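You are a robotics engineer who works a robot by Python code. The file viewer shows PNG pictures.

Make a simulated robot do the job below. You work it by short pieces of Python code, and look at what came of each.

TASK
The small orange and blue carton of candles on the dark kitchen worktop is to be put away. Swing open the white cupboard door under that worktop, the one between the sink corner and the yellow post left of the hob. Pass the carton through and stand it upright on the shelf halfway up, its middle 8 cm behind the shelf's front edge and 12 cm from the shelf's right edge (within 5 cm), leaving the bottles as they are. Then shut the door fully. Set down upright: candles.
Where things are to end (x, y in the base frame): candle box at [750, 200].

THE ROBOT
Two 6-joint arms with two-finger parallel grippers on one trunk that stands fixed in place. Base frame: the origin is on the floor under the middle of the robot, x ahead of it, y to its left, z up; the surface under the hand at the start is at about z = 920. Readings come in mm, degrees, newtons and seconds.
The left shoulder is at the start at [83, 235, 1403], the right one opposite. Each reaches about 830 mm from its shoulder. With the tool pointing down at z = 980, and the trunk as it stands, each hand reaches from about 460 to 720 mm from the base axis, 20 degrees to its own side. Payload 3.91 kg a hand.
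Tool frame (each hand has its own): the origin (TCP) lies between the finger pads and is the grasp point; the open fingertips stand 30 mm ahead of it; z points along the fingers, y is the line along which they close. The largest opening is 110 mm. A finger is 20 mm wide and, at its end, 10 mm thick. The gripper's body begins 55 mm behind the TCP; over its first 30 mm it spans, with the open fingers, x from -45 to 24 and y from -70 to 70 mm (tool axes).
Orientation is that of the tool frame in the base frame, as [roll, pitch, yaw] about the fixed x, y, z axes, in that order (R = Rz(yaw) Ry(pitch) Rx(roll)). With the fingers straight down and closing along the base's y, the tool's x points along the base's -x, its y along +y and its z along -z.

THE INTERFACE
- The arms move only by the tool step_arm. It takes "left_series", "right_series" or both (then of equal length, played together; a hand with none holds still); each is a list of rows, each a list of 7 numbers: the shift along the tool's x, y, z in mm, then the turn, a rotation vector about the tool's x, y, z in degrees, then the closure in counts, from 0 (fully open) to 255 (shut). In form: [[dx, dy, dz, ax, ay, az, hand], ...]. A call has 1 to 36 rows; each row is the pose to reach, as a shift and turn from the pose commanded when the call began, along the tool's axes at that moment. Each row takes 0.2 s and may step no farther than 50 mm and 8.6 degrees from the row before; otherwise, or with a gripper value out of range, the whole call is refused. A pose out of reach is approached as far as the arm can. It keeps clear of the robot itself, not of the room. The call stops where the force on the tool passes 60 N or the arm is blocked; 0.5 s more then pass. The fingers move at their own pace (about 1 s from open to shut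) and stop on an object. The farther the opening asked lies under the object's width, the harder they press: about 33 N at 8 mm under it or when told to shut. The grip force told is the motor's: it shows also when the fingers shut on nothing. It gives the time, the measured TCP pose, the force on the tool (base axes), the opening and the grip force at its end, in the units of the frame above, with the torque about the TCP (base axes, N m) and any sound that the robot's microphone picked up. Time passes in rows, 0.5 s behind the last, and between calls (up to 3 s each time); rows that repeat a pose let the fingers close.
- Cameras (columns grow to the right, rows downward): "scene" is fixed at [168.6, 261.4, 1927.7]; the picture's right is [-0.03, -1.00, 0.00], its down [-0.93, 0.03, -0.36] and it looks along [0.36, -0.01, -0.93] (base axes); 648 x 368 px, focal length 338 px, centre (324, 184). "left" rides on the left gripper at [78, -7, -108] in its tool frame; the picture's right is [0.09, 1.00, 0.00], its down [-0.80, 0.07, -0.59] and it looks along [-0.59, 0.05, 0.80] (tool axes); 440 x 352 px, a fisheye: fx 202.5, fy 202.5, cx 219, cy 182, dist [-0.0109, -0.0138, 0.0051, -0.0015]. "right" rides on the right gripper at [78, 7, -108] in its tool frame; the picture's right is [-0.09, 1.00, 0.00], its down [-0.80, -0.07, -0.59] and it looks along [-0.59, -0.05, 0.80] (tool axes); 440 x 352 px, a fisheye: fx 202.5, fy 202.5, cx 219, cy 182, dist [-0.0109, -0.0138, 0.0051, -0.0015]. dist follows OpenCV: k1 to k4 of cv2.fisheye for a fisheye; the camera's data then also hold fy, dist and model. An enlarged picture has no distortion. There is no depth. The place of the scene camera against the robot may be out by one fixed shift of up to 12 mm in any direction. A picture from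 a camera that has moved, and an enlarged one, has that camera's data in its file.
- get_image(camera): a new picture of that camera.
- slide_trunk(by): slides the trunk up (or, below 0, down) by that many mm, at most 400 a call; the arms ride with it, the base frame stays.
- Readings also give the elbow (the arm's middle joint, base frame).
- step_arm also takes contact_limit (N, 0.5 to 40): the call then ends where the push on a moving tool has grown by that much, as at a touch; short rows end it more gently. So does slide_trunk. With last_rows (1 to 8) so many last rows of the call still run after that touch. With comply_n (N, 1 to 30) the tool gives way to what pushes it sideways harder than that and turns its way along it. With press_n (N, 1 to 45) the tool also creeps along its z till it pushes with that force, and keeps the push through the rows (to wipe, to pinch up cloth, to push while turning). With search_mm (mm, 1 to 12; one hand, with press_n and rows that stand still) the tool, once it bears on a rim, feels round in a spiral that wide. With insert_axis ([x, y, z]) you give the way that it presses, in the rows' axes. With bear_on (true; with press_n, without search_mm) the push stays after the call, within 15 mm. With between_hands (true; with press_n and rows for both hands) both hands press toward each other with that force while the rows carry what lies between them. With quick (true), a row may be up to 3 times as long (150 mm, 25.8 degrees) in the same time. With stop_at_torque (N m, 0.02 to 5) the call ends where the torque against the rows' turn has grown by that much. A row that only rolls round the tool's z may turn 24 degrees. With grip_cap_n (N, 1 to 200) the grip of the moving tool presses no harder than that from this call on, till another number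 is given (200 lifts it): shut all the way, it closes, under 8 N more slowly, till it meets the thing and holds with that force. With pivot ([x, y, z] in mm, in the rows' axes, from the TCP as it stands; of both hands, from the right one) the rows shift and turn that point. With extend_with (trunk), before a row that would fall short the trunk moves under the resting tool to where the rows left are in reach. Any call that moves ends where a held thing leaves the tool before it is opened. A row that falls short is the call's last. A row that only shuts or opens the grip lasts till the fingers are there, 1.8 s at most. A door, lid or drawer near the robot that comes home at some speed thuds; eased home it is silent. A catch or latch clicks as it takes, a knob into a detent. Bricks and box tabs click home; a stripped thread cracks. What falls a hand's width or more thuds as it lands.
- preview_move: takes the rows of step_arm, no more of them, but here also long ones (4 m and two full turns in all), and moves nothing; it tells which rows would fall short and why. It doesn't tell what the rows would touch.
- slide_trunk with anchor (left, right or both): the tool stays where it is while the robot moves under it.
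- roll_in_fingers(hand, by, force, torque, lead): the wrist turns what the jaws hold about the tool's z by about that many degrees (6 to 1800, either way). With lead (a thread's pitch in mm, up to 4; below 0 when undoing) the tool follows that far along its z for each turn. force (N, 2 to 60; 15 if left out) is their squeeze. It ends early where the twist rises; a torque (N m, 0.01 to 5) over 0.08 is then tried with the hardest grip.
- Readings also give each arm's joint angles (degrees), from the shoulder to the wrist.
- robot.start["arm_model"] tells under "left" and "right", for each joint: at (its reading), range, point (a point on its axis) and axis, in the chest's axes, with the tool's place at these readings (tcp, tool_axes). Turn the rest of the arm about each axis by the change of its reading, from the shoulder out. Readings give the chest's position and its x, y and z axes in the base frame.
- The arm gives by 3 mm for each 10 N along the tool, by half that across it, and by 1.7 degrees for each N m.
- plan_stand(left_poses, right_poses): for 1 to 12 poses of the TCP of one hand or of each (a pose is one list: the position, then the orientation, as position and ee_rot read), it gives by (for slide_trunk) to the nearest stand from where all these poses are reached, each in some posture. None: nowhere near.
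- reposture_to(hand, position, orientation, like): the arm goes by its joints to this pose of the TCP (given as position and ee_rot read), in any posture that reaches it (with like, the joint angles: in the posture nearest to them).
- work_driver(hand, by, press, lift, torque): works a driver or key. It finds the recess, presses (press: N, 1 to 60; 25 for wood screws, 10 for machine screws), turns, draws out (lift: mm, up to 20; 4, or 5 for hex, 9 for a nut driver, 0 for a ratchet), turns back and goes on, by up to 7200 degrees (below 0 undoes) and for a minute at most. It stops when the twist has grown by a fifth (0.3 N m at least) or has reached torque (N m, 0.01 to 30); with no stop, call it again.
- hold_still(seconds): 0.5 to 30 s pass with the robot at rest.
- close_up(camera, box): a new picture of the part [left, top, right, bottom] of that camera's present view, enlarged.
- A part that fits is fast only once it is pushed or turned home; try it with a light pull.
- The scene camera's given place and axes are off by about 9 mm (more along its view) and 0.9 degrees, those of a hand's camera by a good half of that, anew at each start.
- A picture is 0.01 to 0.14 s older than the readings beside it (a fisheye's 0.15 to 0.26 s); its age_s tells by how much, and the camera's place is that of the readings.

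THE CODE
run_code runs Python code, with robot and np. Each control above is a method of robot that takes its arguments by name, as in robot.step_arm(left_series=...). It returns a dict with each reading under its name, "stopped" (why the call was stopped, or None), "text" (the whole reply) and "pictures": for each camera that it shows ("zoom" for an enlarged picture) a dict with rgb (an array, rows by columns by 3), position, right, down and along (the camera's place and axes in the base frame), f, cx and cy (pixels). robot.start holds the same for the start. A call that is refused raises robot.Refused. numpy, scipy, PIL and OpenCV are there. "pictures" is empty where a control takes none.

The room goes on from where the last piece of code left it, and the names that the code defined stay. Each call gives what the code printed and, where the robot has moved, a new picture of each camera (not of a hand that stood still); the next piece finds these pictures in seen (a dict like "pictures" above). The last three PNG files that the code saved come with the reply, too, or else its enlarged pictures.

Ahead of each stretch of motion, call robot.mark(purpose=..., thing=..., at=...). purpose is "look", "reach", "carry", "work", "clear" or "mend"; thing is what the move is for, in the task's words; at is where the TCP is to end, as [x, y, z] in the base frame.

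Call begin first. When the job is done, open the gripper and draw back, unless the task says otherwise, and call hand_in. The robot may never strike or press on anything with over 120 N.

Request:
begin()

```text
The code runs in /workdir/runs/start0.
clock: 0.0
left_position: [405.2, 441.9, 1140.6]
left_ee_rot: [-179.9, -0.1, -180.0]
left_contact_force: [-0.9, 0.2, -0.2]
left_torque: [0.02, -0.04, -0.02]
left_width: 110.0
left_gripper_force: 0.1
left_joint angles: [10.0, 61.1, 0.0, 114.4, 67.1, -110.3, 25.2]
left_elbow: [143.1, 540.2, 1241.3]
right_position: [599.5, 29.4, 1134.1]
right_ee_rot: [-179.9, 0.0, -179.9]
right_contact_force: [-0.2, 0.1, 0.5]
right_torque: [-0.02, 0.02, -0.03]
right_width: 110.1
right_gripper_force: 0.1
right_joint angles: [55.6, -18.5, 0.0, 62.4, -5.6, -115.5, 24.2]
right_elbow: [348.7, -86.4, 1216.9]
trunk travel left (down, up): [-898.0, 42.0]
chest position: [5.5, 3.0, 1403.3]
chest axes: [[1.0, 0.0, -0.004], [0.0, 1.0, -0.0025], [0.004, 0.0025, 1.0]]
at 0 s; pictures: scene, right, left
```

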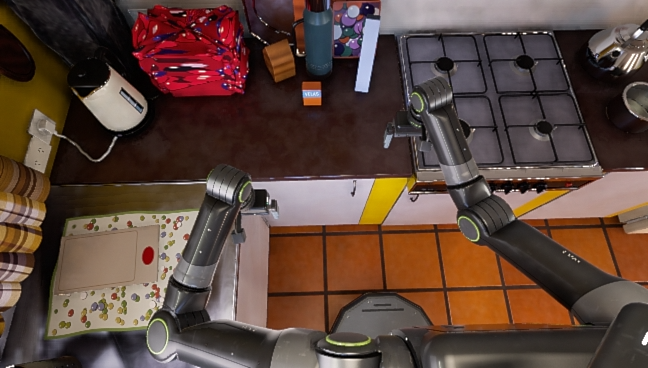

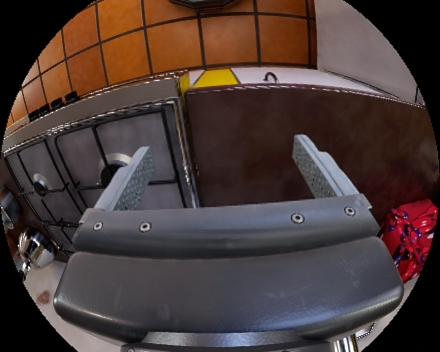

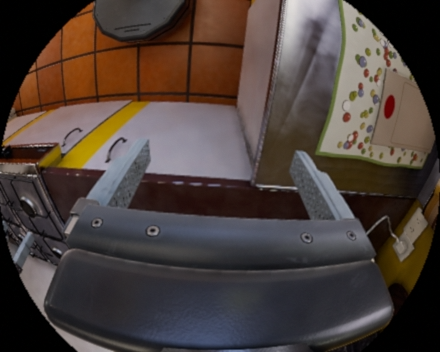

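```python
import json
from PIL import Image
s=robot.start
print(s.keys())
for k,v in s['pictures'].items():
    print(k,{a:(b if a!='rgb' else b.shape) for a,b in v.items()})
print(s['arm_model'])
print(s['text'])
for k,v in s['pictures'].items():
    im=Image.fromarray(v['rgb']); im.resize((im.width*3,im.height*3),Image.LANCZOS).save(f'start_{k}.png')
```

```text
dict_keys(['stopped', 'text', 'clock', 'left_position', 'left_ee_rot', 'left_contact_force', 'left_torque', 'left_width', 'left_gripper_force', 'left_joint angles', 'left_elbow', 'right_position', 'right_ee_rot', 'right_contact_force', 'right_torque', 'right_width', 'right_gripper_force', 'right_joint angles', 'right_elbow', 'trunk travel left (down, up)', 'chest position', 'chest axes', 'pictures', 'arm_model'])
scene {'position': array([ 168.6,  261.4, 1927.7]), 'right': array([-0.0278, -0.9996,  0.    ]), 'down': array([-0.9323,  0.026 , -0.3609]), 'along': array([ 0.3607, -0.01  , -0.9326]), 'f': 338.2, 'cx': 324.0, 'cy': 184.0, 'age_s': 0.085, 'rgb': (368, 648, 3)}
right {'position': array([ 520.5,   36.9, 1241.1]), 'right': array([ 0.0877,  0.9962, -0.002 ]), 'down': array([ 0.8019, -0.0694,  0.5934]), 'along': array([ 0.591 , -0.0536, -0.8049]), 'f': 202.5, 'cx': 219.0, 'cy': 182.0, 'fy': 202.5, 'dist': array([-0.0109, -0.0138,  0.0051, -0.0015]), 'model': 'fisheye', 'age_s': 0.204, 'rgb': (352, 440, 3)}
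left {'position': array([ 327.9,  434.6, 1250.4]), 'right': array([-0.088 ,  0.9961, -0.001 ]), 'down': array([0.8015, 0.0714, 0.5935]), 'along': array([ 0.5913,  0.0515, -0.8047]), 'f': 202.5, 'cx': 219.0, 'cy': 182.0, 'fy': 202.5, 'dist': array([-0.0109, -0.0138,  0.0051, -0.0015]), 'model': 'fisheye', 'age_s': 0.183, 'rgb': (352, 440, 3)}
{'left': {'at': [10.0, 61.06, 0.0, 114.4, 67.13, -110.32, 25.18], 'range': [[-66.0, 170.0], [-23.0, 147.0], [0.0, 0.0], [2.0, 144.0], [-164.0, 164.0], [-115.0, 115.0], [-172.0, 172.0]], 'point': [[74.4, 161.4, 0.9], [77.4, 231.4, 1.3], [90.1, 323.1, -48.1], [139.4, 536.3, -160.1], [228.3, 514.7, -134.7], [395.2, 435.7, -65.4], [395.5, 435.9, -120.4]], 'axis': [[0.001, -0.9683, -0.2499], [0.9841, -0.0434, 0.172], [0.0, 0.0, 0.0], [0.1298, -0.4845, -0.8651], [-0.8463, 0.4004, -0.3513], [-0.4255, -0.9049, -0.0063], [-0.0065, -0.0039, 1.0]], 'slides': [False, False, False, False, False, False, False], 'tcp': [396.4, 436.5, -255.4], 'tool_axes': [[-1.0, 0.0001, -0.0065], [0.0001, 1.0, 0.0039], [0.0065, 0.0039, -1.0]]}, 'right': {'at': [55.57, -18.46, 0.0, 62.4, -5.62, -115.46, 24.22], 'range': [[-66.0, 170.0], [-23.0, 147.0], [0.0, 0.0], [2.0, 144.0], [-164.0, 164.0], [-115.0, 115.0], [-172.0, 172.0]], 'point': [[74.4, -168.6, 0.1], [88.7, -236.7, 7.2], [161.7, -193.8, -54.8], [343.5, -89.7, -183.5], [426.7, -50.2, -160.8], [588.6, 22.4, -74.7], [588.9, 22.7, -129.7]], 'axis': [[-0.001, -0.9695, 0.2449], [-0.5623, -0.202, -0.8019], [0.0, 0.0, 0.0], [0.4469, -0.8901, -0.0891], [0.8206, 0.3683, 0.437], [0.4098, -0.9122, -0.001], [0.0068, 0.0041, -1.0]], 'slides': [False, False, False, False, False, False, False], 'tcp': [589.9, 23.2, -264.7], 'tool_axes': [[-1.0, 0.0004, -0.0068], [0.0004, 1.0, 0.0041], [0.0068, 0.0041, -1.0]]}}
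clock: 0.0
left_position: [405.2, 441.9, 1140.6]
left_ee_rot: [-179.9, -0.1, -180.0]
left_contact_force: [-0.9, 0.2, -0.2]
left_torque: [0.02, -0.04, -0.02]
left_width: 110.0
left_gripper_force: 0.1
left_joint angles: [10.0, 61.1, 0.0, 114.4, 67.1, -110.3, 25.2]
left_elbow: [143.1, 540.2, 1241.3]
right_position: [599.5, 29.4, 1134.1]
right_ee_rot: [-179.9, 0.0, -179.9]
right_contact_force: [-0.2, 0.1, 0.5]
right_torque: [-0.02, 0.02, -0.03]
right_width: 110.1
right_gripper_force: 0.1
right_joint angles: [55.6, -18.5, 0.0, 62.4, -5.6, -115.5, 24.2]
right_elbow: [348.7, -86.4, 1216.9]
trunk travel left (down, up): [-898.0, 42.0]
chest position: [5.5, 3.0, 1403.3]
chest axes: [[1.0, 0.0, -0.004], [0.0, 1.0, -0.0025], [0.004, 0.0025, 1.0]]
at 0 s; pictures: start_scene.png, start_right.png, start_left.png
```

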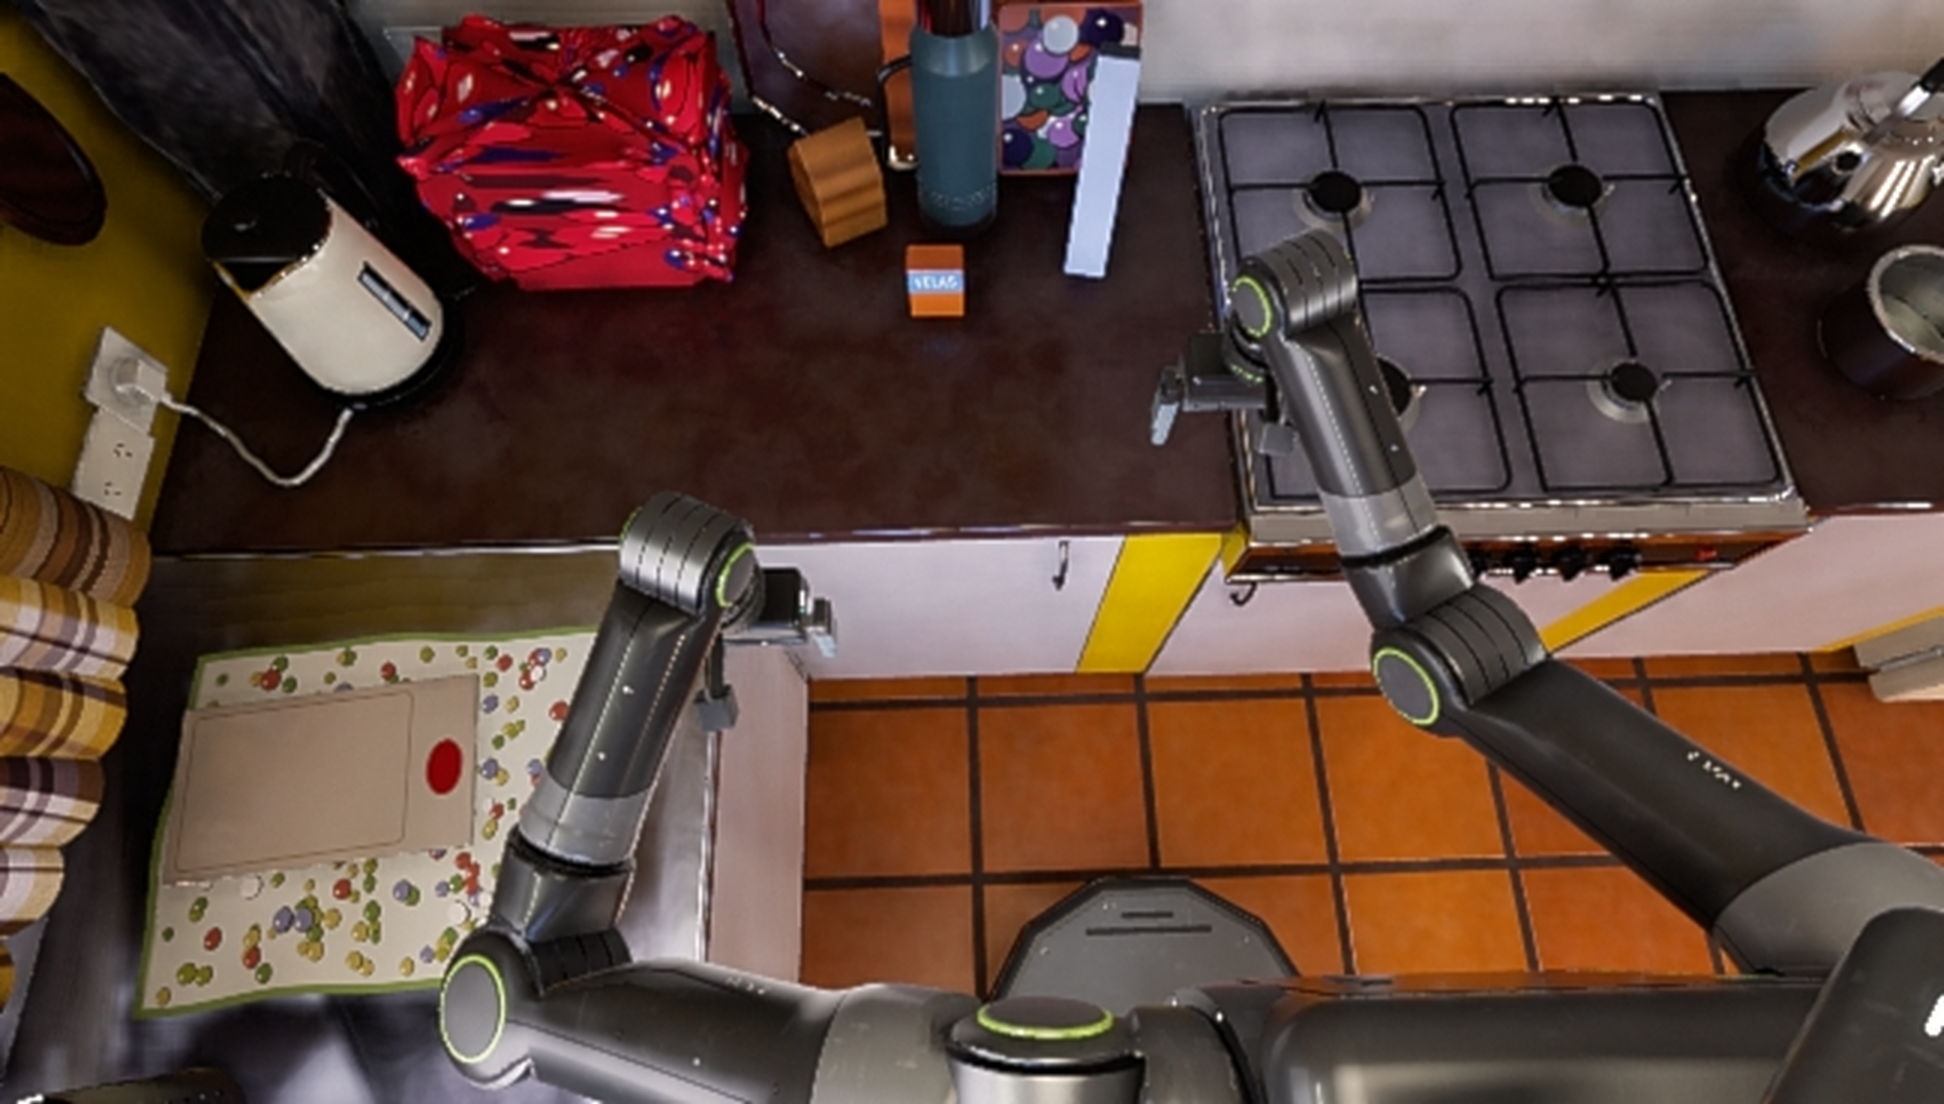

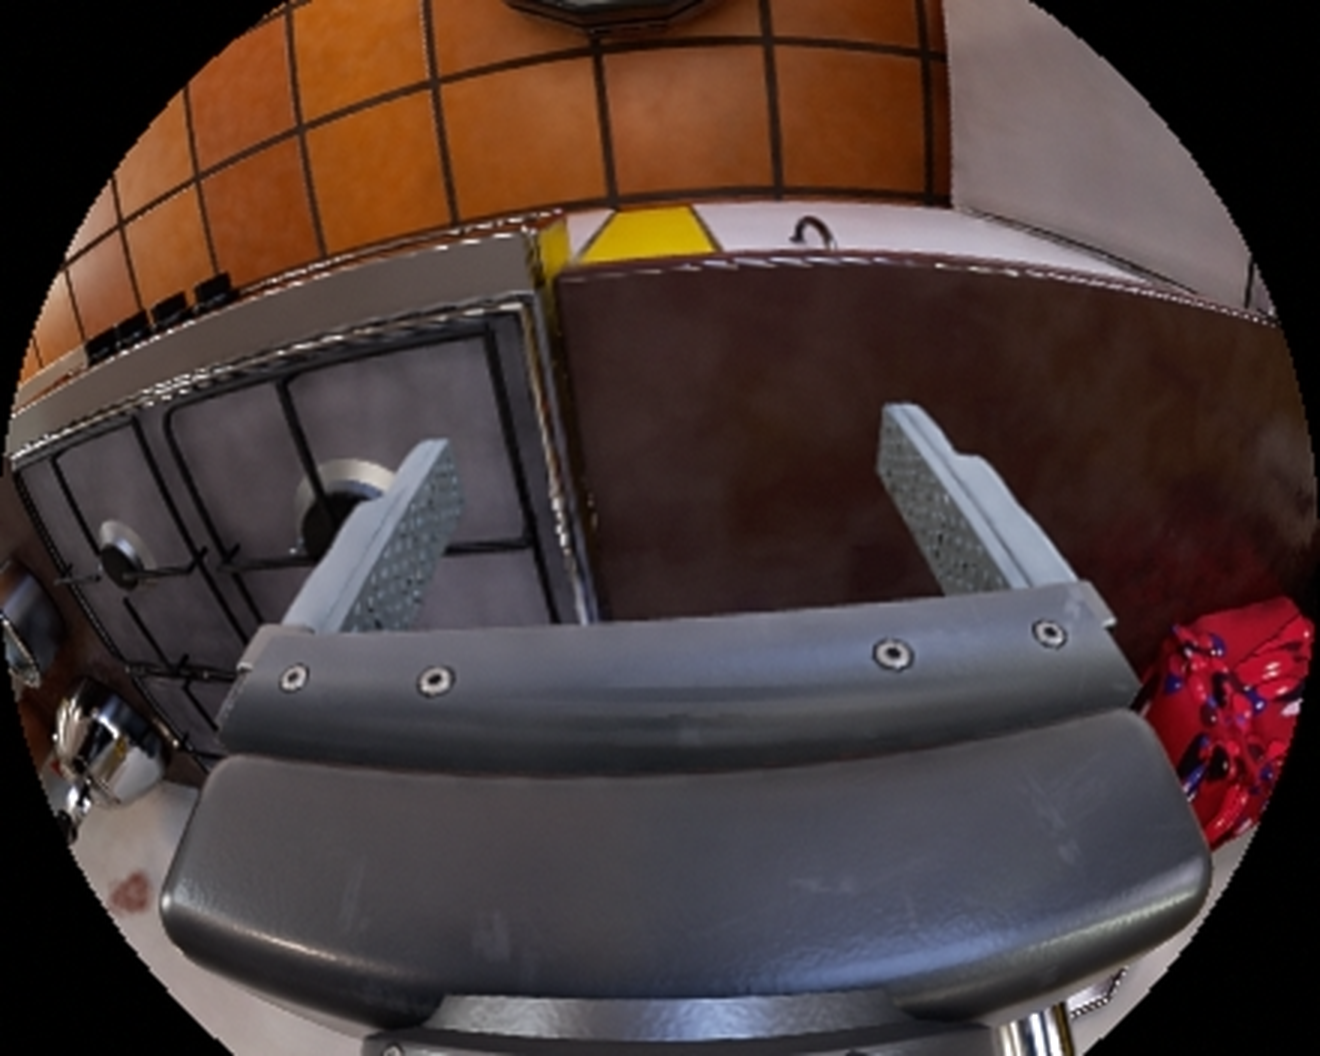

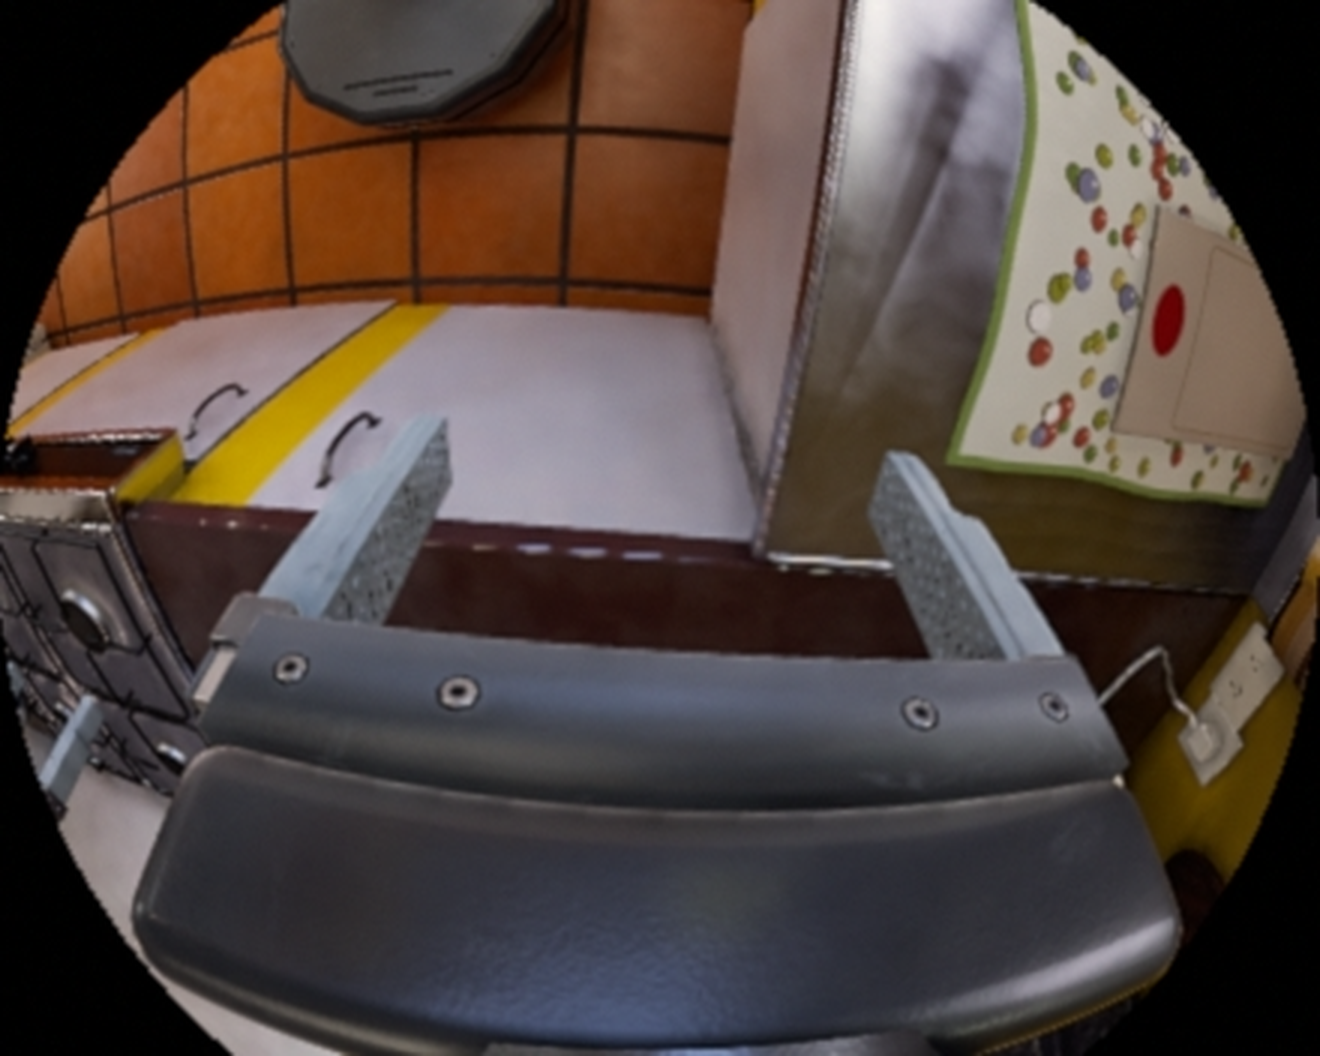

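```python
import cv2
from scipy.spatial.transform import Rotation as Rot
def ray(p,u,v):
    if p.get('model')=='fisheye':
        K=np.array([[p['f'],0,p['cx']],[0,p['fy'],p['cy']],[0,0,1.]])
        x=(u-p['cx'])/p['f']; y=(v-p['cy'])/p['fy']
        td=np.hypot(x,y); k=p['dist']; t=td
        for _ in range(30):
            t-= (t*(1+k[0]*t**2+k[1]*t**4+k[2]*t**6+k[3]*t**8)-td)/(1+3*k[0]*t**2+5*k[1]*t**4+7*k[2]*t**6+9*k[3]*t**8)
        d=np.sin(t)*(x*np.array(p['right'])+y*np.array(p['down']))/max(td,1e-9)+np.cos(t)*np.array(p['along'])
    else:
        d=(u-p['cx'])/p['f']*np.array(p['right'])+(v-p['cy'])/p.get('fy',p['f'])*np.array(p['down'])+np.array(p['along'])
    return np.array(p['position'],float),d/np.linalg.norm(d)
def proj(p,X):
    d=np.array(X,float)-p['position']; x=d@p['right']; y=d@p['down']; z=d@p['along']
    if p.get('model')=='fisheye':
        r=np.hypot(x,y); t=np.arctan2(r,z); k=p['dist']; td=t*(1+k[0]*t**2+k[1]*t**4+k[2]*t**6+k[3]*t**8)
        return np.array([p['cx']+p['f']*td*x/r,p['cy']+p['fy']*td*y/r])
    return np.array([p['cx']+p['f']*x/z,p['cy']+p.get('fy',p['f'])*y/z])
def onplane(p,u,v,ax,val):
    o,d=ray(p,u,v); return o+d*(val-o[ax])/d[ax]
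def tri(*obs):
    A=np.zeros((3,3));b=np.zeros(3);rs=[ray(*o) for o in obs]
    for o,d in rs:
        M=np.eye(3)-np.outer(d,d);A+=M;b+=M@o
    X=np.linalg.solve(A,b)
    return X,[round(float(np.linalg.norm(np.cross(X-o,d))),1) for o,d in rs]
Z={}
def zoom(name,cam,box):
    r=robot.close_up(camera=cam,box=box); p=r['pictures']['zoom']; Z[name]=p
    Image.fromarray(p['rgb']).save(name+'.png'); print(name,p['rgb'].shape,p['f'],p['cx'],p['cy'])
    return p
np.set_printoptions(precision=1,suppress=True)
zoom('z_box','scene',[280,60,350,120])
zoom('z_h_s','scene',[325,165,415,235])
zoom('z_h_l','left',[85,120,145,180])
```

```text
z_box (368, 648, 3) 2074.5 379.2 760.5
z_h_s (368, 648, 3) 1778.2 82.2 99.9
z_h_l (440, 440, 3) 1002.7 824.1 415.9
at 0 s; pictures: z_box.png, z_h_s.png, z_h_l.png
```

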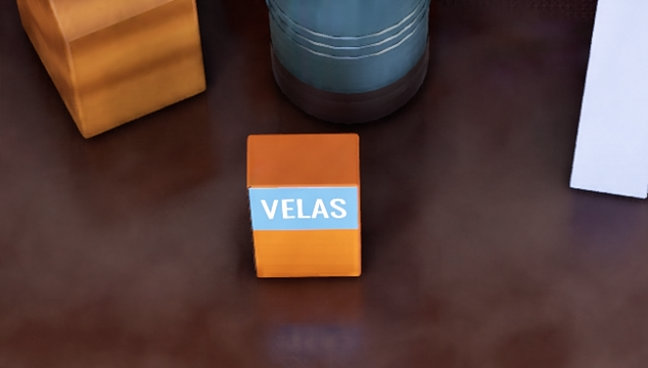

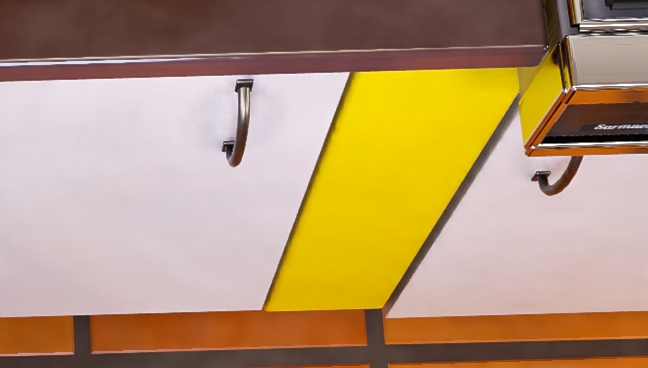

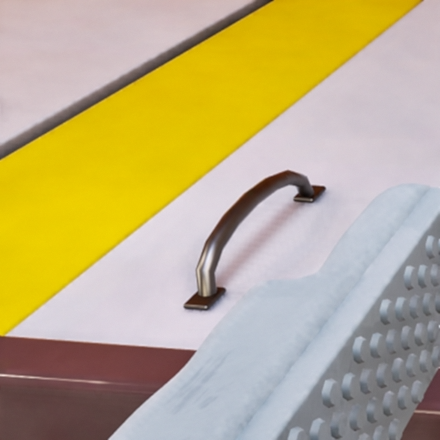

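```python
zoom('z_h_r','right',[235,50,295,110])
zoom('z_hinge_l','left',[200,90,300,200])
zoom('z_hinge_r','right',[300,40,435,130])
print('top plate',tri((Z['z_h_s'],245,85),(Z['z_h_l'],205,299)))
print('bot plate',tri((Z['z_h_s'],230,147),(Z['z_h_l'],310,194)))
S=s['pictures']
print('door BR',tri((S['scene'],1076/3,673/3),(S['left'],451/3,305/3),(S['right'],692/3,206/3)))
print('door BL',tri((S['scene'],808/3,678/3),(S['left'],711/3,319/3),(S['right'],953/3,208/3)))
for u,v in [(257,277),(361,275)]: print(onplane(Z['z_box'],u,v,2,920))
for u,v in [(200,553),(760,539),(1230,522),(706,750),(706,950)]: print(onplane(S['scene'],u/3,v/3,2,920))
for u,v in [(765,556),(850,10),(450,545)]: print(onplane(S['left'],u/3,v/3,2,920))
```

```text
z_h_r (440, 440, 3) 976.1 -51.8 803.6
z_hinge_l (440, 440, 3) 711.7 91.9 372.5
z_hinge_r (440, 440, 3) 235.9 -66.0 505.7
top plate (array([614. , 137.8, 797.3]), [0.4, 0.4])
bot plate (array([615.4, 137.5, 665.2]), [0.3, 0.3])
door BR (array([601.2,  79.1, 197.9]), [12.3, 6.6, 6.4])
door BL (array([595.9, 540.3, 223.5]), [11.7, 10.4, 3.6])
[857.  312.3 920. ]
[856.7 252.7 920. ]
[ 580.1 1072.1  920. ]
[579.6 477.  920. ]
[585.3 -28.2 920. ]
[355.5 519.7 920. ]
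[170.7 507.4 920. ]
[572.6 530.9 920. ]
[220.6 524.5 920. ]
[582.7 310.6 920. ]
at 0 s; pictures: z_h_r.png, z_hinge_l.png, z_hinge_r.png
```

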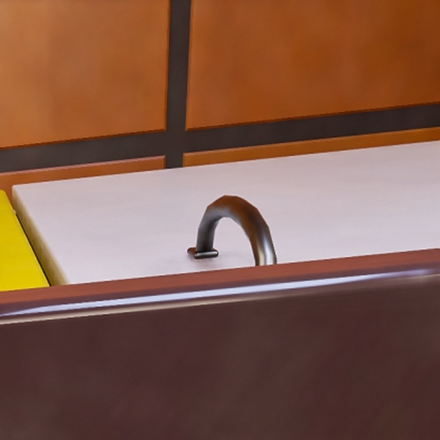

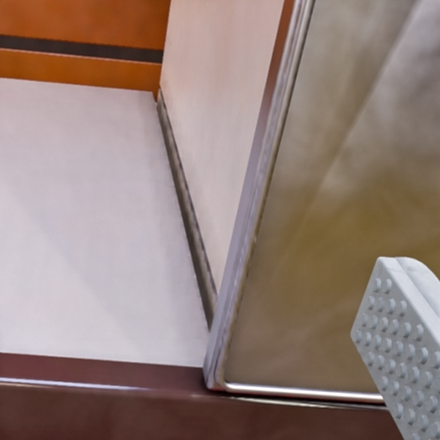

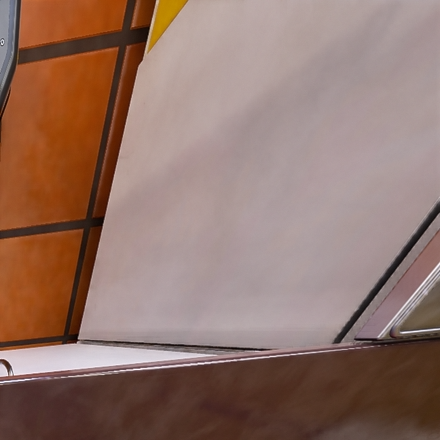

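```python
for c,pts in dict(scene=[(974,702),(1141,697),(1310,692),(979,879),(1155,873),(1334,867)],left=[(566,285),(416,282),(292,290),(574,128),(416,137),(286,156)],right=[(929,196),(777,191),(612,201),(924,52),(768,42),(597,46),(434,81)]).items():
    for u,v in pts: print(c,(u,v),onplane(S[c],(u+.5)/3-.5,(v+.5)/3-.5,2,0))
print('bot plate',tri((Z['z_h_s'],230,147),(Z['z_h_l'],310,194),(Z['z_h_r'],204,253)))
print('bot plate',tri((Z['z_h_l'],310,194),(Z['z_h_r'],204,253)))
zoom('z_fl_s','scene',[255,170,455,310])
zoom('z_fl_l','left',[80,20,260,190])
zoom('z_fl_r','right',[180,0,340,110])
```

```text
scene (974, 702) [606.2 247.4   0. ]
scene (1141, 697) [607.1 -75.3   0. ]
scene (1310, 692) [ 607.8 -403.     0. ]
scene (979, 879) [280.7 247.5   0. ]
scene (1155, 873) [282.2 -72.2   0. ]
scene (1334, 867) [ 283.6 -398.7    0. ]
left (566, 285) [596.9 267.3   0. ]
left (416, 282) [591.3 -62.8  -0. ]
left (292, 290) [ 590.  -388.3    0. ]
left (574, 128) [262.2 265.2   0. ]
left (416, 137) [267.8 -61.3   0. ]
left (286, 156) [ 265.1 -385.1    0. ]
right (929, 196) [584.7 589.5   0. ]
right (777, 191) [588.4 262.6   0. ]
right (612, 201) [589.  -61.6   0. ]
right (924, 52) [257.6 589.3   0. ]
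right (768, 42) [267.1 265.7   0. ]
right (597, 46) [255.8 -57.4   0. ]
right (434, 81) [ 261.2 -384.4    0. ]
bot plate (array([599.6, 149.7, 700.1]), [9.2, 5.0, 4.9])
bot plate (array([597.9, 154.4, 699. ]), [0.6, 0.6])
z_fl_s (368, 648, 3) 889.1 242.5 36.8
z_fl_l (440, 440, 3) 293.7 360.1 422.8
z_fl_r (440, 440, 3) 313.8 89.2 542.8
at 0 s; pictures: z_fl_s.png, z_fl_l.png, z_fl_r.png
```

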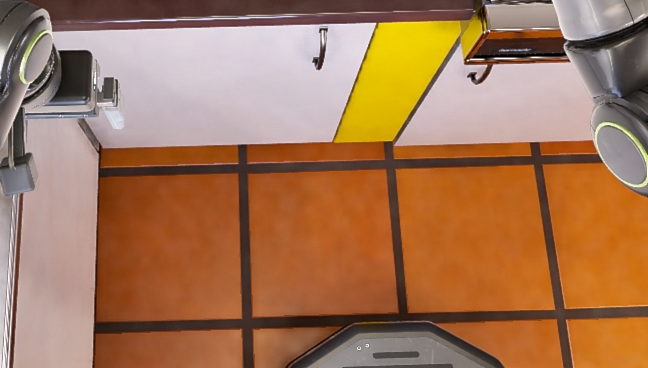

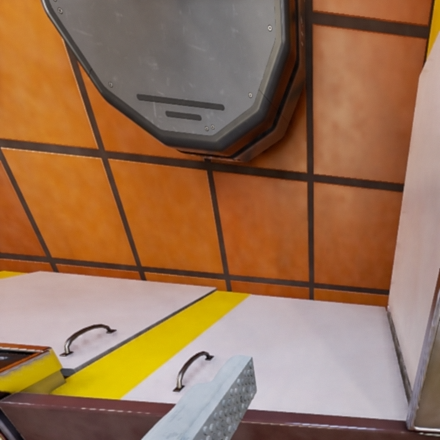

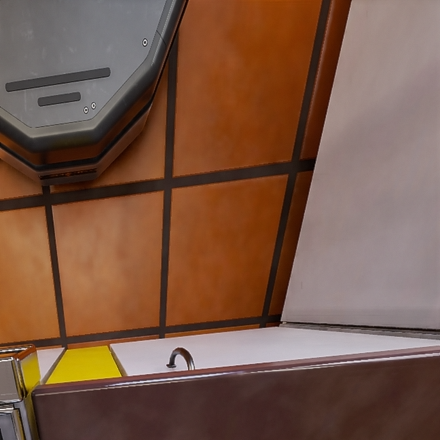

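```python
from scipy.optimize import least_squares
def q3(u,v): return ((u+.5)/3-.5,(v+.5)/3-.5)
obs=[]  # (ptname, cam, pic, u, v, sigma px)
def add(n,c,p,uv,sg): obs.append((n,c,p,uv,sg))
for n,uv in dict(f1=(243,168),f2=(391,163),f3=(538,159),f4=(247,323),f5=(403,318),f6=(562,314)).items(): add(n,'scene',Z['z_fl_s'],uv,1)
for n,uv in dict(f1=(566,285),f2=(416,282),f3=(292,290),f4=(574,128),f5=(416,136),f6=(286,156)).items(): add(n,'left',S['left'],q3(*uv),.6)
for n,uv in dict(f1=(311,285),f2=(227,277),f3=(140,269),f4=(310,177),f5=(209,165),f6=(104,153)).items(): add(n,'left',Z['z_fl_l'],uv,1)
for n,uv in dict(f1=(777,191),f2=(612,201),f4=(768,42),f5=(597,47),f6=(434,81)).items(): add(n,'right',S['right'],q3(*uv),.6)
for n,uv in dict(f1=(162,330),f2=(63,340),f4=(168,183),f5=(47,198)).items(): add(n,'right',Z['z_fl_r'],uv,1)
add('ht','scene',Z['z_h_s'],(245,85),2);add('ht','left',Z['z_h_l'],(205,298),2)
add('hb','scene',Z['z_h_s'],(230,147),2);add('hb','left',Z['z_h_l'],(310,193),2);add('hb','right',Z['z_h_r'],(203,252),2)
add('dBR','scene',Z['z_h_s'],(262,310),1.5);add('dBR','left',Z['z_fl_l'],(250,294),1);add('dBR','right',Z['z_h_r'],(13,185),1.5)
add('dBL','left',Z['z_hinge_l'],(153,92),1.5);add('dBL','right',Z['z_fl_r'],(279,327),1.5);add('dBL','scene',Z['z_fl_s'],(103,148),1.5)
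add('wc','scene',Z['z_h_s'],(546,46),2);add('wc','right',S['right'],q3(560,274),1);add('wc','left',S['left'],q3(128,513),1)
names=sorted(set(o[0] for o in obs)); cams=['scene','left','right']
X0={n:tri(*[(o[2],*o[3]) for o in obs if o[0]==n])[0] for n in names}
def corr(p,c6):
    R=Rot.from_rotvec(np.radians(c6[3:])).as_matrix(); q=dict(p)
    q['position']=np.array(p['position'])+c6[:3]
    for k in('right','down','along'): q[k]=R@np.array(p[k])
    return q
def res(x):
    C={c:x[6*i:6*i+6] for i,c in enumerate(cams)}; P={n:x[18+3*i:21+3*i] for i,n in enumerate(names)}
    r=[]
    for n,c,p,uv,sg in obs: r+=list((proj(corr(p,C[c]),P[n])-uv)/sg)
    r+=list(C['scene']/np.array([7,7,9,.52,.52,.52]))
    for c in cams[1:]: r+=list(C[c]/np.array([3,3,3,.3,.3,.3]))
    for n in names:
        if n[0]=='f': r.append(P[n][2]/1)
    r.append((P['wc'][2]-920)/5)
    return np.array(r)
sol=least_squares(res,np.r_[np.zeros(18),np.concatenate([X0[n] for n in names])])
x=sol.x; cov=np.linalg.inv(sol.jac.T@sol.jac); sd=np.sqrt(np.diag(cov))
np.set_printoptions(precision=2,suppress=True)
CC={c:x[6*i:6*i+6] for i,c in enumerate(cams)};print(CC,sol.cost)
for i,n in enumerate(names): print(n,x[18+3*i:21+3*i],sd[18+3*i:21+3*i])
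zb=corr(Z['z_box'],CC['scene'])
a=onplane(zb,257,277,2,920);b=onplane(zb,361,275,2,920);print(a,b)
c=onplane(zb,249,187,0,a[0]);d=onplane(zb,359,185,0,b[0]);print(c,d)
print(onplane(zb,248,134,2,c[2]),onplane(zb,358,133,2,d[2]))
```

```text
{'scene': array([ 0.13,  7.64,  3.59,  0.33,  0.37, -0.14]), 'left': array([-0.91,  0.4 , -1.05,  0.02, -0.05, -0.01]), 'right': array([ 0.88, -1.8 , -0.23,  0.05, -0.07,  0.1 ])} 12.749644536455463
dBL [598.54 544.76 201.19] [ 5.09  4.73 10.79]
dBR [600.46  85.59 187.44] [4.45 4.27 7.83]
f1 [592.64 265.55   0.02] [4.98 4.79 1.  ]
f2 [592.43 -60.55   0.03] [5.04 4.96 1.  ]
f3 [ 592.33 -384.92    0.01] [5.55 5.83 1.  ]
f4 [266.54 266.2    0.01] [4.9  4.74 0.99]
f5 [265.8  -57.82   0.12] [4.96 4.92 0.99]
f6 [ 265.23 -384.71   -0.11] [5.34 5.66 0.99]
hb [598.7  153.55 694.12] [3.14 3.03 3.56]
ht [598.65 153.18 818.74] [3.63 3.4  4.84]
wc [576.85 -22.17 920.54] [3.06 3.13 3.64]
[850.28 323.93 920.  ] [849.6  264.41 920.  ]
[ 850.28  323.11 1003.96] [ 849.6   264.33 1003.88]
[ 884.52  323.37 1003.96] [ 883.18  263.96 1003.88]
at 0 s; pictures: none, as the robot has not moved
```

```python
AM=s['arm_model']
CH0=np.array(s['chest position']); CA=np.array(s['chest axes']).T  # columns = axes
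def rotm(a,t):
    a=np.array(a,float);n=np.linalg.norm(a)
    if n<1e-9: return np.eye(3)
    a=a/n;K=np.array([[0,-a[2],a[1]],[a[2],0,-a[0]],[-a[1],a[0],0]]);return np.eye(3)+np.sin(t)*K+(1-np.cos(t))*K@K
def fk(h,q,zc):
    m=AM[h];R=np.eye(3);t=np.zeros(3);pts=[];axs=[]
    for i in range(7):
        p=np.array(m['point'][i]);pts.append(R@p+t);axs.append(R@np.array(m['axis'][i]))
        Ri=rotm(m['axis'][i],np.radians(q[i]-m['at'][i]))
        t=R@(p-Ri@p)+t;R=R@Ri
    c=np.array([CH0[0],CH0[1],zc])
    P=CA@(R@np.array(m['tcp'])+t)+c; Rt=CA@R@np.array(m['tool_axes']).T
    return P,Rt,np.array([CA@p+c for p in pts]),np.array([CA@a for a in axs])
for h in('left','right'):
    P,Rt,pts,_=fk(h,AM[h]['at'],CH0[2]);print(P,np.round(Rt,4).tolist(),pts)
IDX=[0,1,3,4,5,6]
def ik(h,P,R,zc,q0,it=60):
    q=np.array(q0,float);rg=np.array(AM[h]['range'])
    for _ in range(it):
        p,Rt,pts,axs=fk(h,q,zc)
        e=np.r_[P-p,200*Rot.from_matrix(R@Rt.T).as_rotvec()]
        if np.linalg.norm(e)<.05:break
        J=np.array([np.r_[np.cross(axs[i],p-pts[i]),200*axs[i]] for i in IDX]).T
        dq=np.linalg.solve(J.T@J+25*np.eye(6),J.T@e);dq*=min(1,.4/np.abs(dq).max())
        q[IDX]+=np.degrees(dq);q=np.clip(q,rg[:,0],rg[:,1])
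    return q,np.linalg.norm(e)
def ori(yaw,pitch,roll=0):
    # tool z: heading yaw, pitched down by pitch; roll 0 = camera under the hand, 180 = on top
    y,p=np.radians([yaw,pitch]);z=np.array([np.cos(y)*np.cos(p),np.sin(y)*np.cos(p),-np.sin(p)]);Y=np.array([-np.sin(y),np.cos(y),0])
    return np.c_[np.cross(Y,z),Y,z]@rotm([0,0,1],np.radians(roll))
# handle shape
hl=corr(Z['z_h_l'],CC['left'])
for uv in [(205,285),(205,268),(212,243),(232,216),(262,189),(288,177),(303,182)]: print(uv,onplane(hl,*uv,1,153.4))
hr=corr(Z['z_h_r'],CC['right'])
for uv in [(206,235),(213,212),(228,205),(246,213),(260,235),(265,258)]: print(uv,onplane(hr,*uv,1,153.4))
zoom('z_lh','scene',[180,150,300,260]);zoom('z_rh','scene',[370,65,490,175]);zoom('z_rh2','left',[0,170,90,290])
```

```text
[ 400.88  438.86 1145.22] [[-1.0, 0.0001, 0.0025], [0.0001, 1.0, 0.0014], [-0.0025, 0.0014, -1.0]] [[  79.9   164.4  1403.5 ]
 [  82.91  234.4  1403.71]
 [  95.41  325.98 1354.03]
 [ 144.26  538.9  1241.3 ]
 [ 233.26  517.36 1266.4 ]
 [ 400.44  438.54 1335.23]
 [ 400.52  438.6  1280.23]]
[ 594.34   25.54 1136.18] [[-1.0, 0.0004, 0.0028], [0.0004, 1.0, 0.0016], [-0.0028, 0.0016, -1.0]] [[  79.9  -165.6  1403.52]
 [  94.23 -233.68 1410.74]
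 [ 166.98 -190.94 1348.34]
 [ 348.27  -87.16 1218.65]
 [ 431.56  -47.6  1240.92]
 [ 593.8    25.21 1326.19]
 [ 593.88   25.38 1271.19]]
(205, 285) [593.35 153.4  816.  ]
(205, 268) [586.13 153.4  811.97]
(212, 243) [578.3  153.4  800.64]
(232, 216) [574.57 153.4  777.83]
(262, 189) [574.74 153.4  744.04]
(288, 177) [580.46 153.4  714.66]
(303, 182) [590.04 153.4  699.48]
(206, 235) [591.04 153.4  698.98]
(213, 212) [580.38 153.4  710.87]
(228, 205) [575.1 153.4 739.4]
(246, 213) [575.13 153.4  771.78]
(260, 235) [580.35 153.4  796.46]
(265, 258) [587.06 153.4  806.81]
z_lh (368, 648, 3) 1131.6 605.0 113.7
z_rh (368, 648, 3) 1131.6 -30.6 398.1
z_rh2 (440, 440, 3) 195.0 418.0 21.6
at 0 s; pictures: z_lh.png, z_rh.png, z_rh2.png
```

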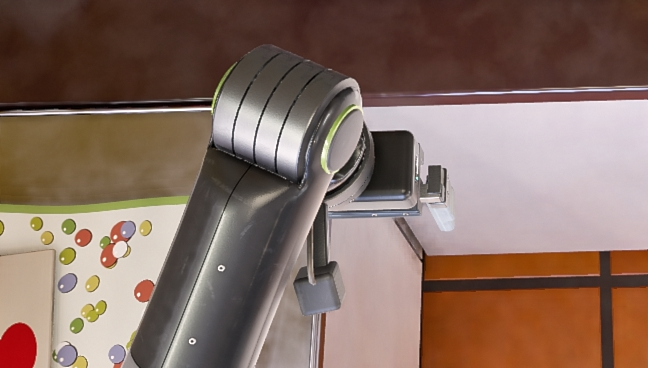

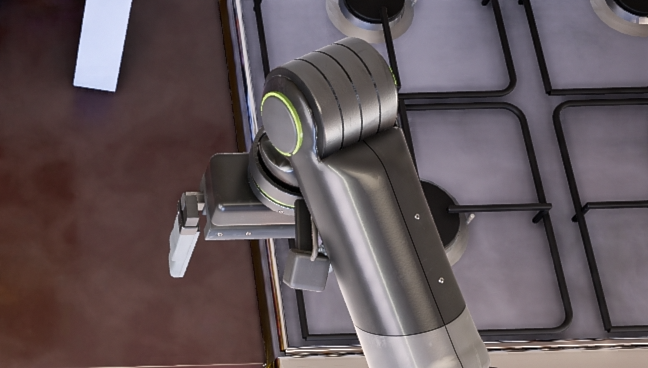

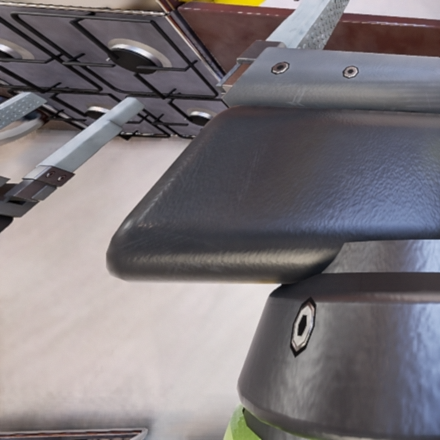

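```python
np.set_printoptions(precision=1,suppress=True)
L=corr(Z['z_hinge_l'],CC['left']);Rr=corr(Z['z_hinge_r'],CC['right']);Ss=corr(S['scene'],CC['scene']);Sl=corr(S['left'],CC['left']);Sr=corr(S['right'],CC['right'])
print('sink door bottom corner',tri((L,160,84),(Rr,79,339)))
print('sink door bottom edge (z=195)',[onplane(Rr,*uv,2,195) for uv in [(79,339),(108,210),(141,63)]],[onplane(Sl,*q3(*uv),2,195) for uv in [(713,300),(728,150),(748,25)]])
print('sink door top edge (y=552)',[onplane(Rr,*uv,1,552) for uv in [(333,341),(439,200),(355,340),(439,237),(377,337),(439,264)]])
print('sink top edge z920',[onplane(L,*uv,2,920) for uv in [(215,386),(303,5),(204,368),(285,5)]])
print('door left edge x=599',[onplane(L,*uv,0,599) for uv in [(153,92),(180,210),(208,330)]])
print('door right edge x=599',[onplane(hl,*uv,0,599) for uv in [(5,333),(200,180),(420,3)]])
print('worktop edge x=577',[onplane(L,*uv,0,577) for uv in [(20,353),(20,381)]],[onplane(hl,*uv,0,577) for uv in [(20,337),(20,376)]])
print('hob',[onplane(corr(Z['z_h_s'],CC['scene']),*uv,1,-25) for uv in [(526,153),(567,90),(566,36),(521,100)]])
print('hob',[onplane(Sl,*q3(*uv),1,-25) for uv in [(178,430),(115,490),(190,475)]])
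print('base front',tri((corr(Z['z_fl_s'],CC['scene']),363,347),(corr(Z['z_fl_l'],CC['left']),209,128),(corr(Z['z_fl_r'],CC['right']),90,108)))
zb=corr(Z['z_box'],CC['scene'])
print('bottle front',onplane(zb,350,124,2,920),'block',onplane(zb,86,138,2,920),onplane(zb,205,90,2,920),'white',onplane(zb,571,187,2,920))
```

```text
sink door bottom corner (array([588.1, 554.2, 196.6]), [0.3, 0.3])
sink door bottom edge (z=195) [array([588.5, 555.1, 195. ]), array([285.9, 554. , 195. ]), array([ 65.9, 553.1, 195. ])] [array([562.1, 551.1, 195. ]), array([291.3, 545.7, 195. ]), array([ 55.5, 555. , 195. ])]
sink door top edge (y=552) [array([576.1, 552. , 865.5]), array([458.9, 552. , 865.3]), array([574.6, 552. , 884.5]), array([488.7, 552. , 885.8]), array([571.3, 552. , 900.2]), array([510.6, 552. , 900.8])]
sink top edge z920 [array([572.9, 528.6, 920. ]), array([372.2, 527. , 920. ]), array([560.6, 519.8, 920. ]), array([372.8, 519.5, 920. ])]
door left edge x=599 [array([599. , 545.5, 198.5]), array([599. , 543.4, 607.4]), array([599. , 542.7, 818.3])]
door right edge x=599 [array([599. ,  85.4, 861.2]), array([599. ,  87.7, 689.3]), array([599. ,  88.5, 290.9])]
worktop edge x=577 [array([577. , 413. , 895.1]), array([577. , 415.3, 923. ])] [array([577. , 121. , 894.7]), array([577. , 137.6, 921.4])]
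hob [array([538. , -25. , 835.6]), array([540.2, -25. , 943.7]), array([569.7, -25. , 956.3]), array([573.4, -25. , 839.6])]
hob [array([545.1, -25. , 814.7]), array([548. , -25. , 922.2]), array([596.8, -25. , 816. ])]
base front (array([209. ,  62.3, 263.4]), [2.3, 1.9, 1.2])
bottle front [954.4 268.1 920. ] block [949.8 423.7 920. ] [981.8 353.6 920. ] white [905.5 140.6 920. ]
at 0 s; pictures: none, as the robot has not moved
```

```python
OFF=np.array([4.7,3.4,-3.3])
CH0=np.array(s['chest position'])+np.array([OFF[0],OFF[1],0])
_fk=fk
def fk(h,q,zc): return _fk(h,q,zc+OFF[2])
HX,HY=603.,544.
def doorT(th):
    t=np.radians(th); u=np.array([-np.sin(t),-np.cos(t),0]); n=np.array([-np.cos(t),np.sin(t),0]); return u,n
def handle(th,z=756,out=25):
    u,n=doorT(th); return np.array([HX,HY,z])+u*(HY-153.4)+n*(out+HX-599)
def toolpts(w,h='left'):
    L=[]
    for x in(-35,-10,14):
        for y in(-60,-30,0,30,60):
            for z in(-65,-100): L.append((x,y,z,10,'body'))
    for z in(-130,-160): L.append((0,0,z,42,'flange'))
    L+= [(82,0,-115,22,'cam'),(55,0,-130,15,'cam')]
    for sg in(-1,1):
        for z in(25,10,-10,-30,-48):
            for x in(-5,5): L.append((x,sg*(w/2+(5 if z>0 else 8)),z,5 if z>0 else 8,'finger'))
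    return np.array([l[:3] for l in L],float),np.array([l[3] for l in L],float),[l[4] for l in L]
def spheres(h,q,zc,w=110):
    P,R,pts,axs=fk(h,q,zc);C=[];r=[];nm=[]
    for t in np.linspace(0,1,8): C.append(pts[1]*(1-t)+pts[3]*t);r.append(60-10*t);nm.append('upper')
    for t in np.linspace(0,1,7): C.append(pts[3]*(1-t)+pts[5]*t);r.append(50-5*min(1,2*t));nm.append('fore')
    tp,tr,tn=toolpts(w,h)
    return np.vstack([C,P+tp@R.T]),np.r_[r,tr],nm+tn
def sdbox(C,lo,hi):
    lo=np.array(lo,float);hi=np.array(hi,float);d=np.maximum(lo-C,C-hi)
    return np.linalg.norm(np.maximum(d,0),axis=1)+np.minimum(d.max(1),0)
ENV=dict(top=([577,-22,885],[1200,1200,920]),rail=([599,-22,840],[640,600,890]),hob=([530,-600,815],[1200,-22,985]),post=([599,-1500,0],[680,86,890]),
 rtop=([577,-1500,885],[1200,-600,920]),sinktop=([-800,525,885],[580,1200,925]),sink=([-800,550,0],[620,1200,890]),shelf=([670,80,500],[1100,600,530]),
 bottle=([954,225,920],[1045,315,1200]),bag=([880,480,920],[1200,860,1100]),trunk=([-150,-110,0],[110,110,1500]),base=([-280,-270,0],[290,270,280]))
def clear(h,q,zc,th,w=110,skip=()):
    C,r,nm=spheres(h,q,zc,w);out={}
    for k,(lo,hi) in ENV.items():
        if k in skip: continue
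        d=sdbox(C,lo,hi)-r;i=d.argmin();out[k]=(round(float(d[i])),nm[i])
    u,n=doorT(th);D=C-np.array([HX,HY,0]);Cd=np.c_[D@u,D@n,D[:,2]]
    d=sdbox(Cd,[0,HX-599-19,190],[458,HX-599,868])-r
    if 'fingerdoor' in skip: d=np.where(np.array(nm)=='finger',999,d)
    i=d.argmin();out['door']=(round(float(d[i])),nm[i])
    return sorted(out.items(),key=lambda a:a[1][0])
rng=np.random.default_rng(0)
def allik(h,P,R,zc,n=25):
    rg=np.array(AM[h]['range']);out=[]
    for _ in range(n):
        q,e=ik(h,np.array(P,float),R,zc,rng.uniform(rg[:,0],rg[:,1]))
        if e<.5 and not any(np.abs(q-o).max()<3 for o in out): out.append(q)
    return out
def show(h,P,R,zc,th,w=110,skip=()):
    for q in allik(h,P,R,zc): print('   ',q,fk(h,q,zc)[2][3],clear(h,q,zc,th,w,skip)[:3])
for zc in(1300,1200,1100):
  for p in (20,35):
    print('pick',zc,p);show('left',[862,294,975],ori(0,p,180),zc,70)
for zc in(1050,950,850):
  for p in (20,35):
    print('place',zc,p);show('left',[745,200,585],ori(0,p,180),zc,70)
```

```text
pick 1300 20
pick 1300 35
pick 1200 20
pick 1200 35
    [  61.4   16.9    0.    36.  -164.    42.7   -0.2] [ 416.3  287.8 1064.3] [('top', (31, 'finger')), ('bottle', (64, 'finger')), ('trunk', (66, 'upper'))]
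pick 1100 20
pick 1100 35
    [  66.6   19.5    0.    43.9 -164.    55.9    1.7] [428.4 295.3 998.6] [('top', (32, 'finger')), ('bottle', (64, 'finger')), ('trunk', (65, 'upper'))]
place 1050 20
    [34.1  1.2  0.  37.1 95.3  5.7 90.4] [301.9 227.2 767.5] [('shelf', (34, 'body')), ('post', (44, 'body')), ('trunk', (67, 'upper'))]
    [ 34.1   1.2   0.   37.1 -84.3  -5.7 -90.1] [301.9 227.2 767.5] [('shelf', (34, 'body')), ('post', (44, 'body')), ('trunk', (67, 'upper'))]
place 1050 35
    [  36.     1.9    0.    43.    -8.9  -23.5 -164.2] [311.7 229.7 774.8] [('shelf', (32, 'finger')), ('post', (44, 'body')), ('trunk', (67, 'upper'))]
place 950 20
    [  29.3    1.3    0.    65.4  -11.9  -24.6 -164.2] [277.5 232.2 651. ] [('shelf', (34, 'body')), ('post', (44, 'body')), ('trunk', (67, 'upper'))]
place 950 35
    [  33.9    2.5    0.    66.4   -4.   -44.7 -169.7] [302.  235.4 667.4] [('shelf', (32, 'finger')), ('post', (44, 'body')), ('trunk', (67, 'upper'))]
place 850 20
    [  32.     2.5    0.    80.9   -6.5  -42.6 -169.1] [292.3 236.9 560.5] [('shelf', (34, 'body')), ('post', (44, 'body')), ('trunk', (67, 'upper'))]
place 850 35
    [  38.     4.2    0.    79.4   -1.7  -61.7 -170.5] [323.4 241.5 584.3] [('shelf', (32, 'finger')), ('post', (44, 'body')), ('trunk', (67, 'upper'))]
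at 0 s; pictures: none, as the robot has not moved
```

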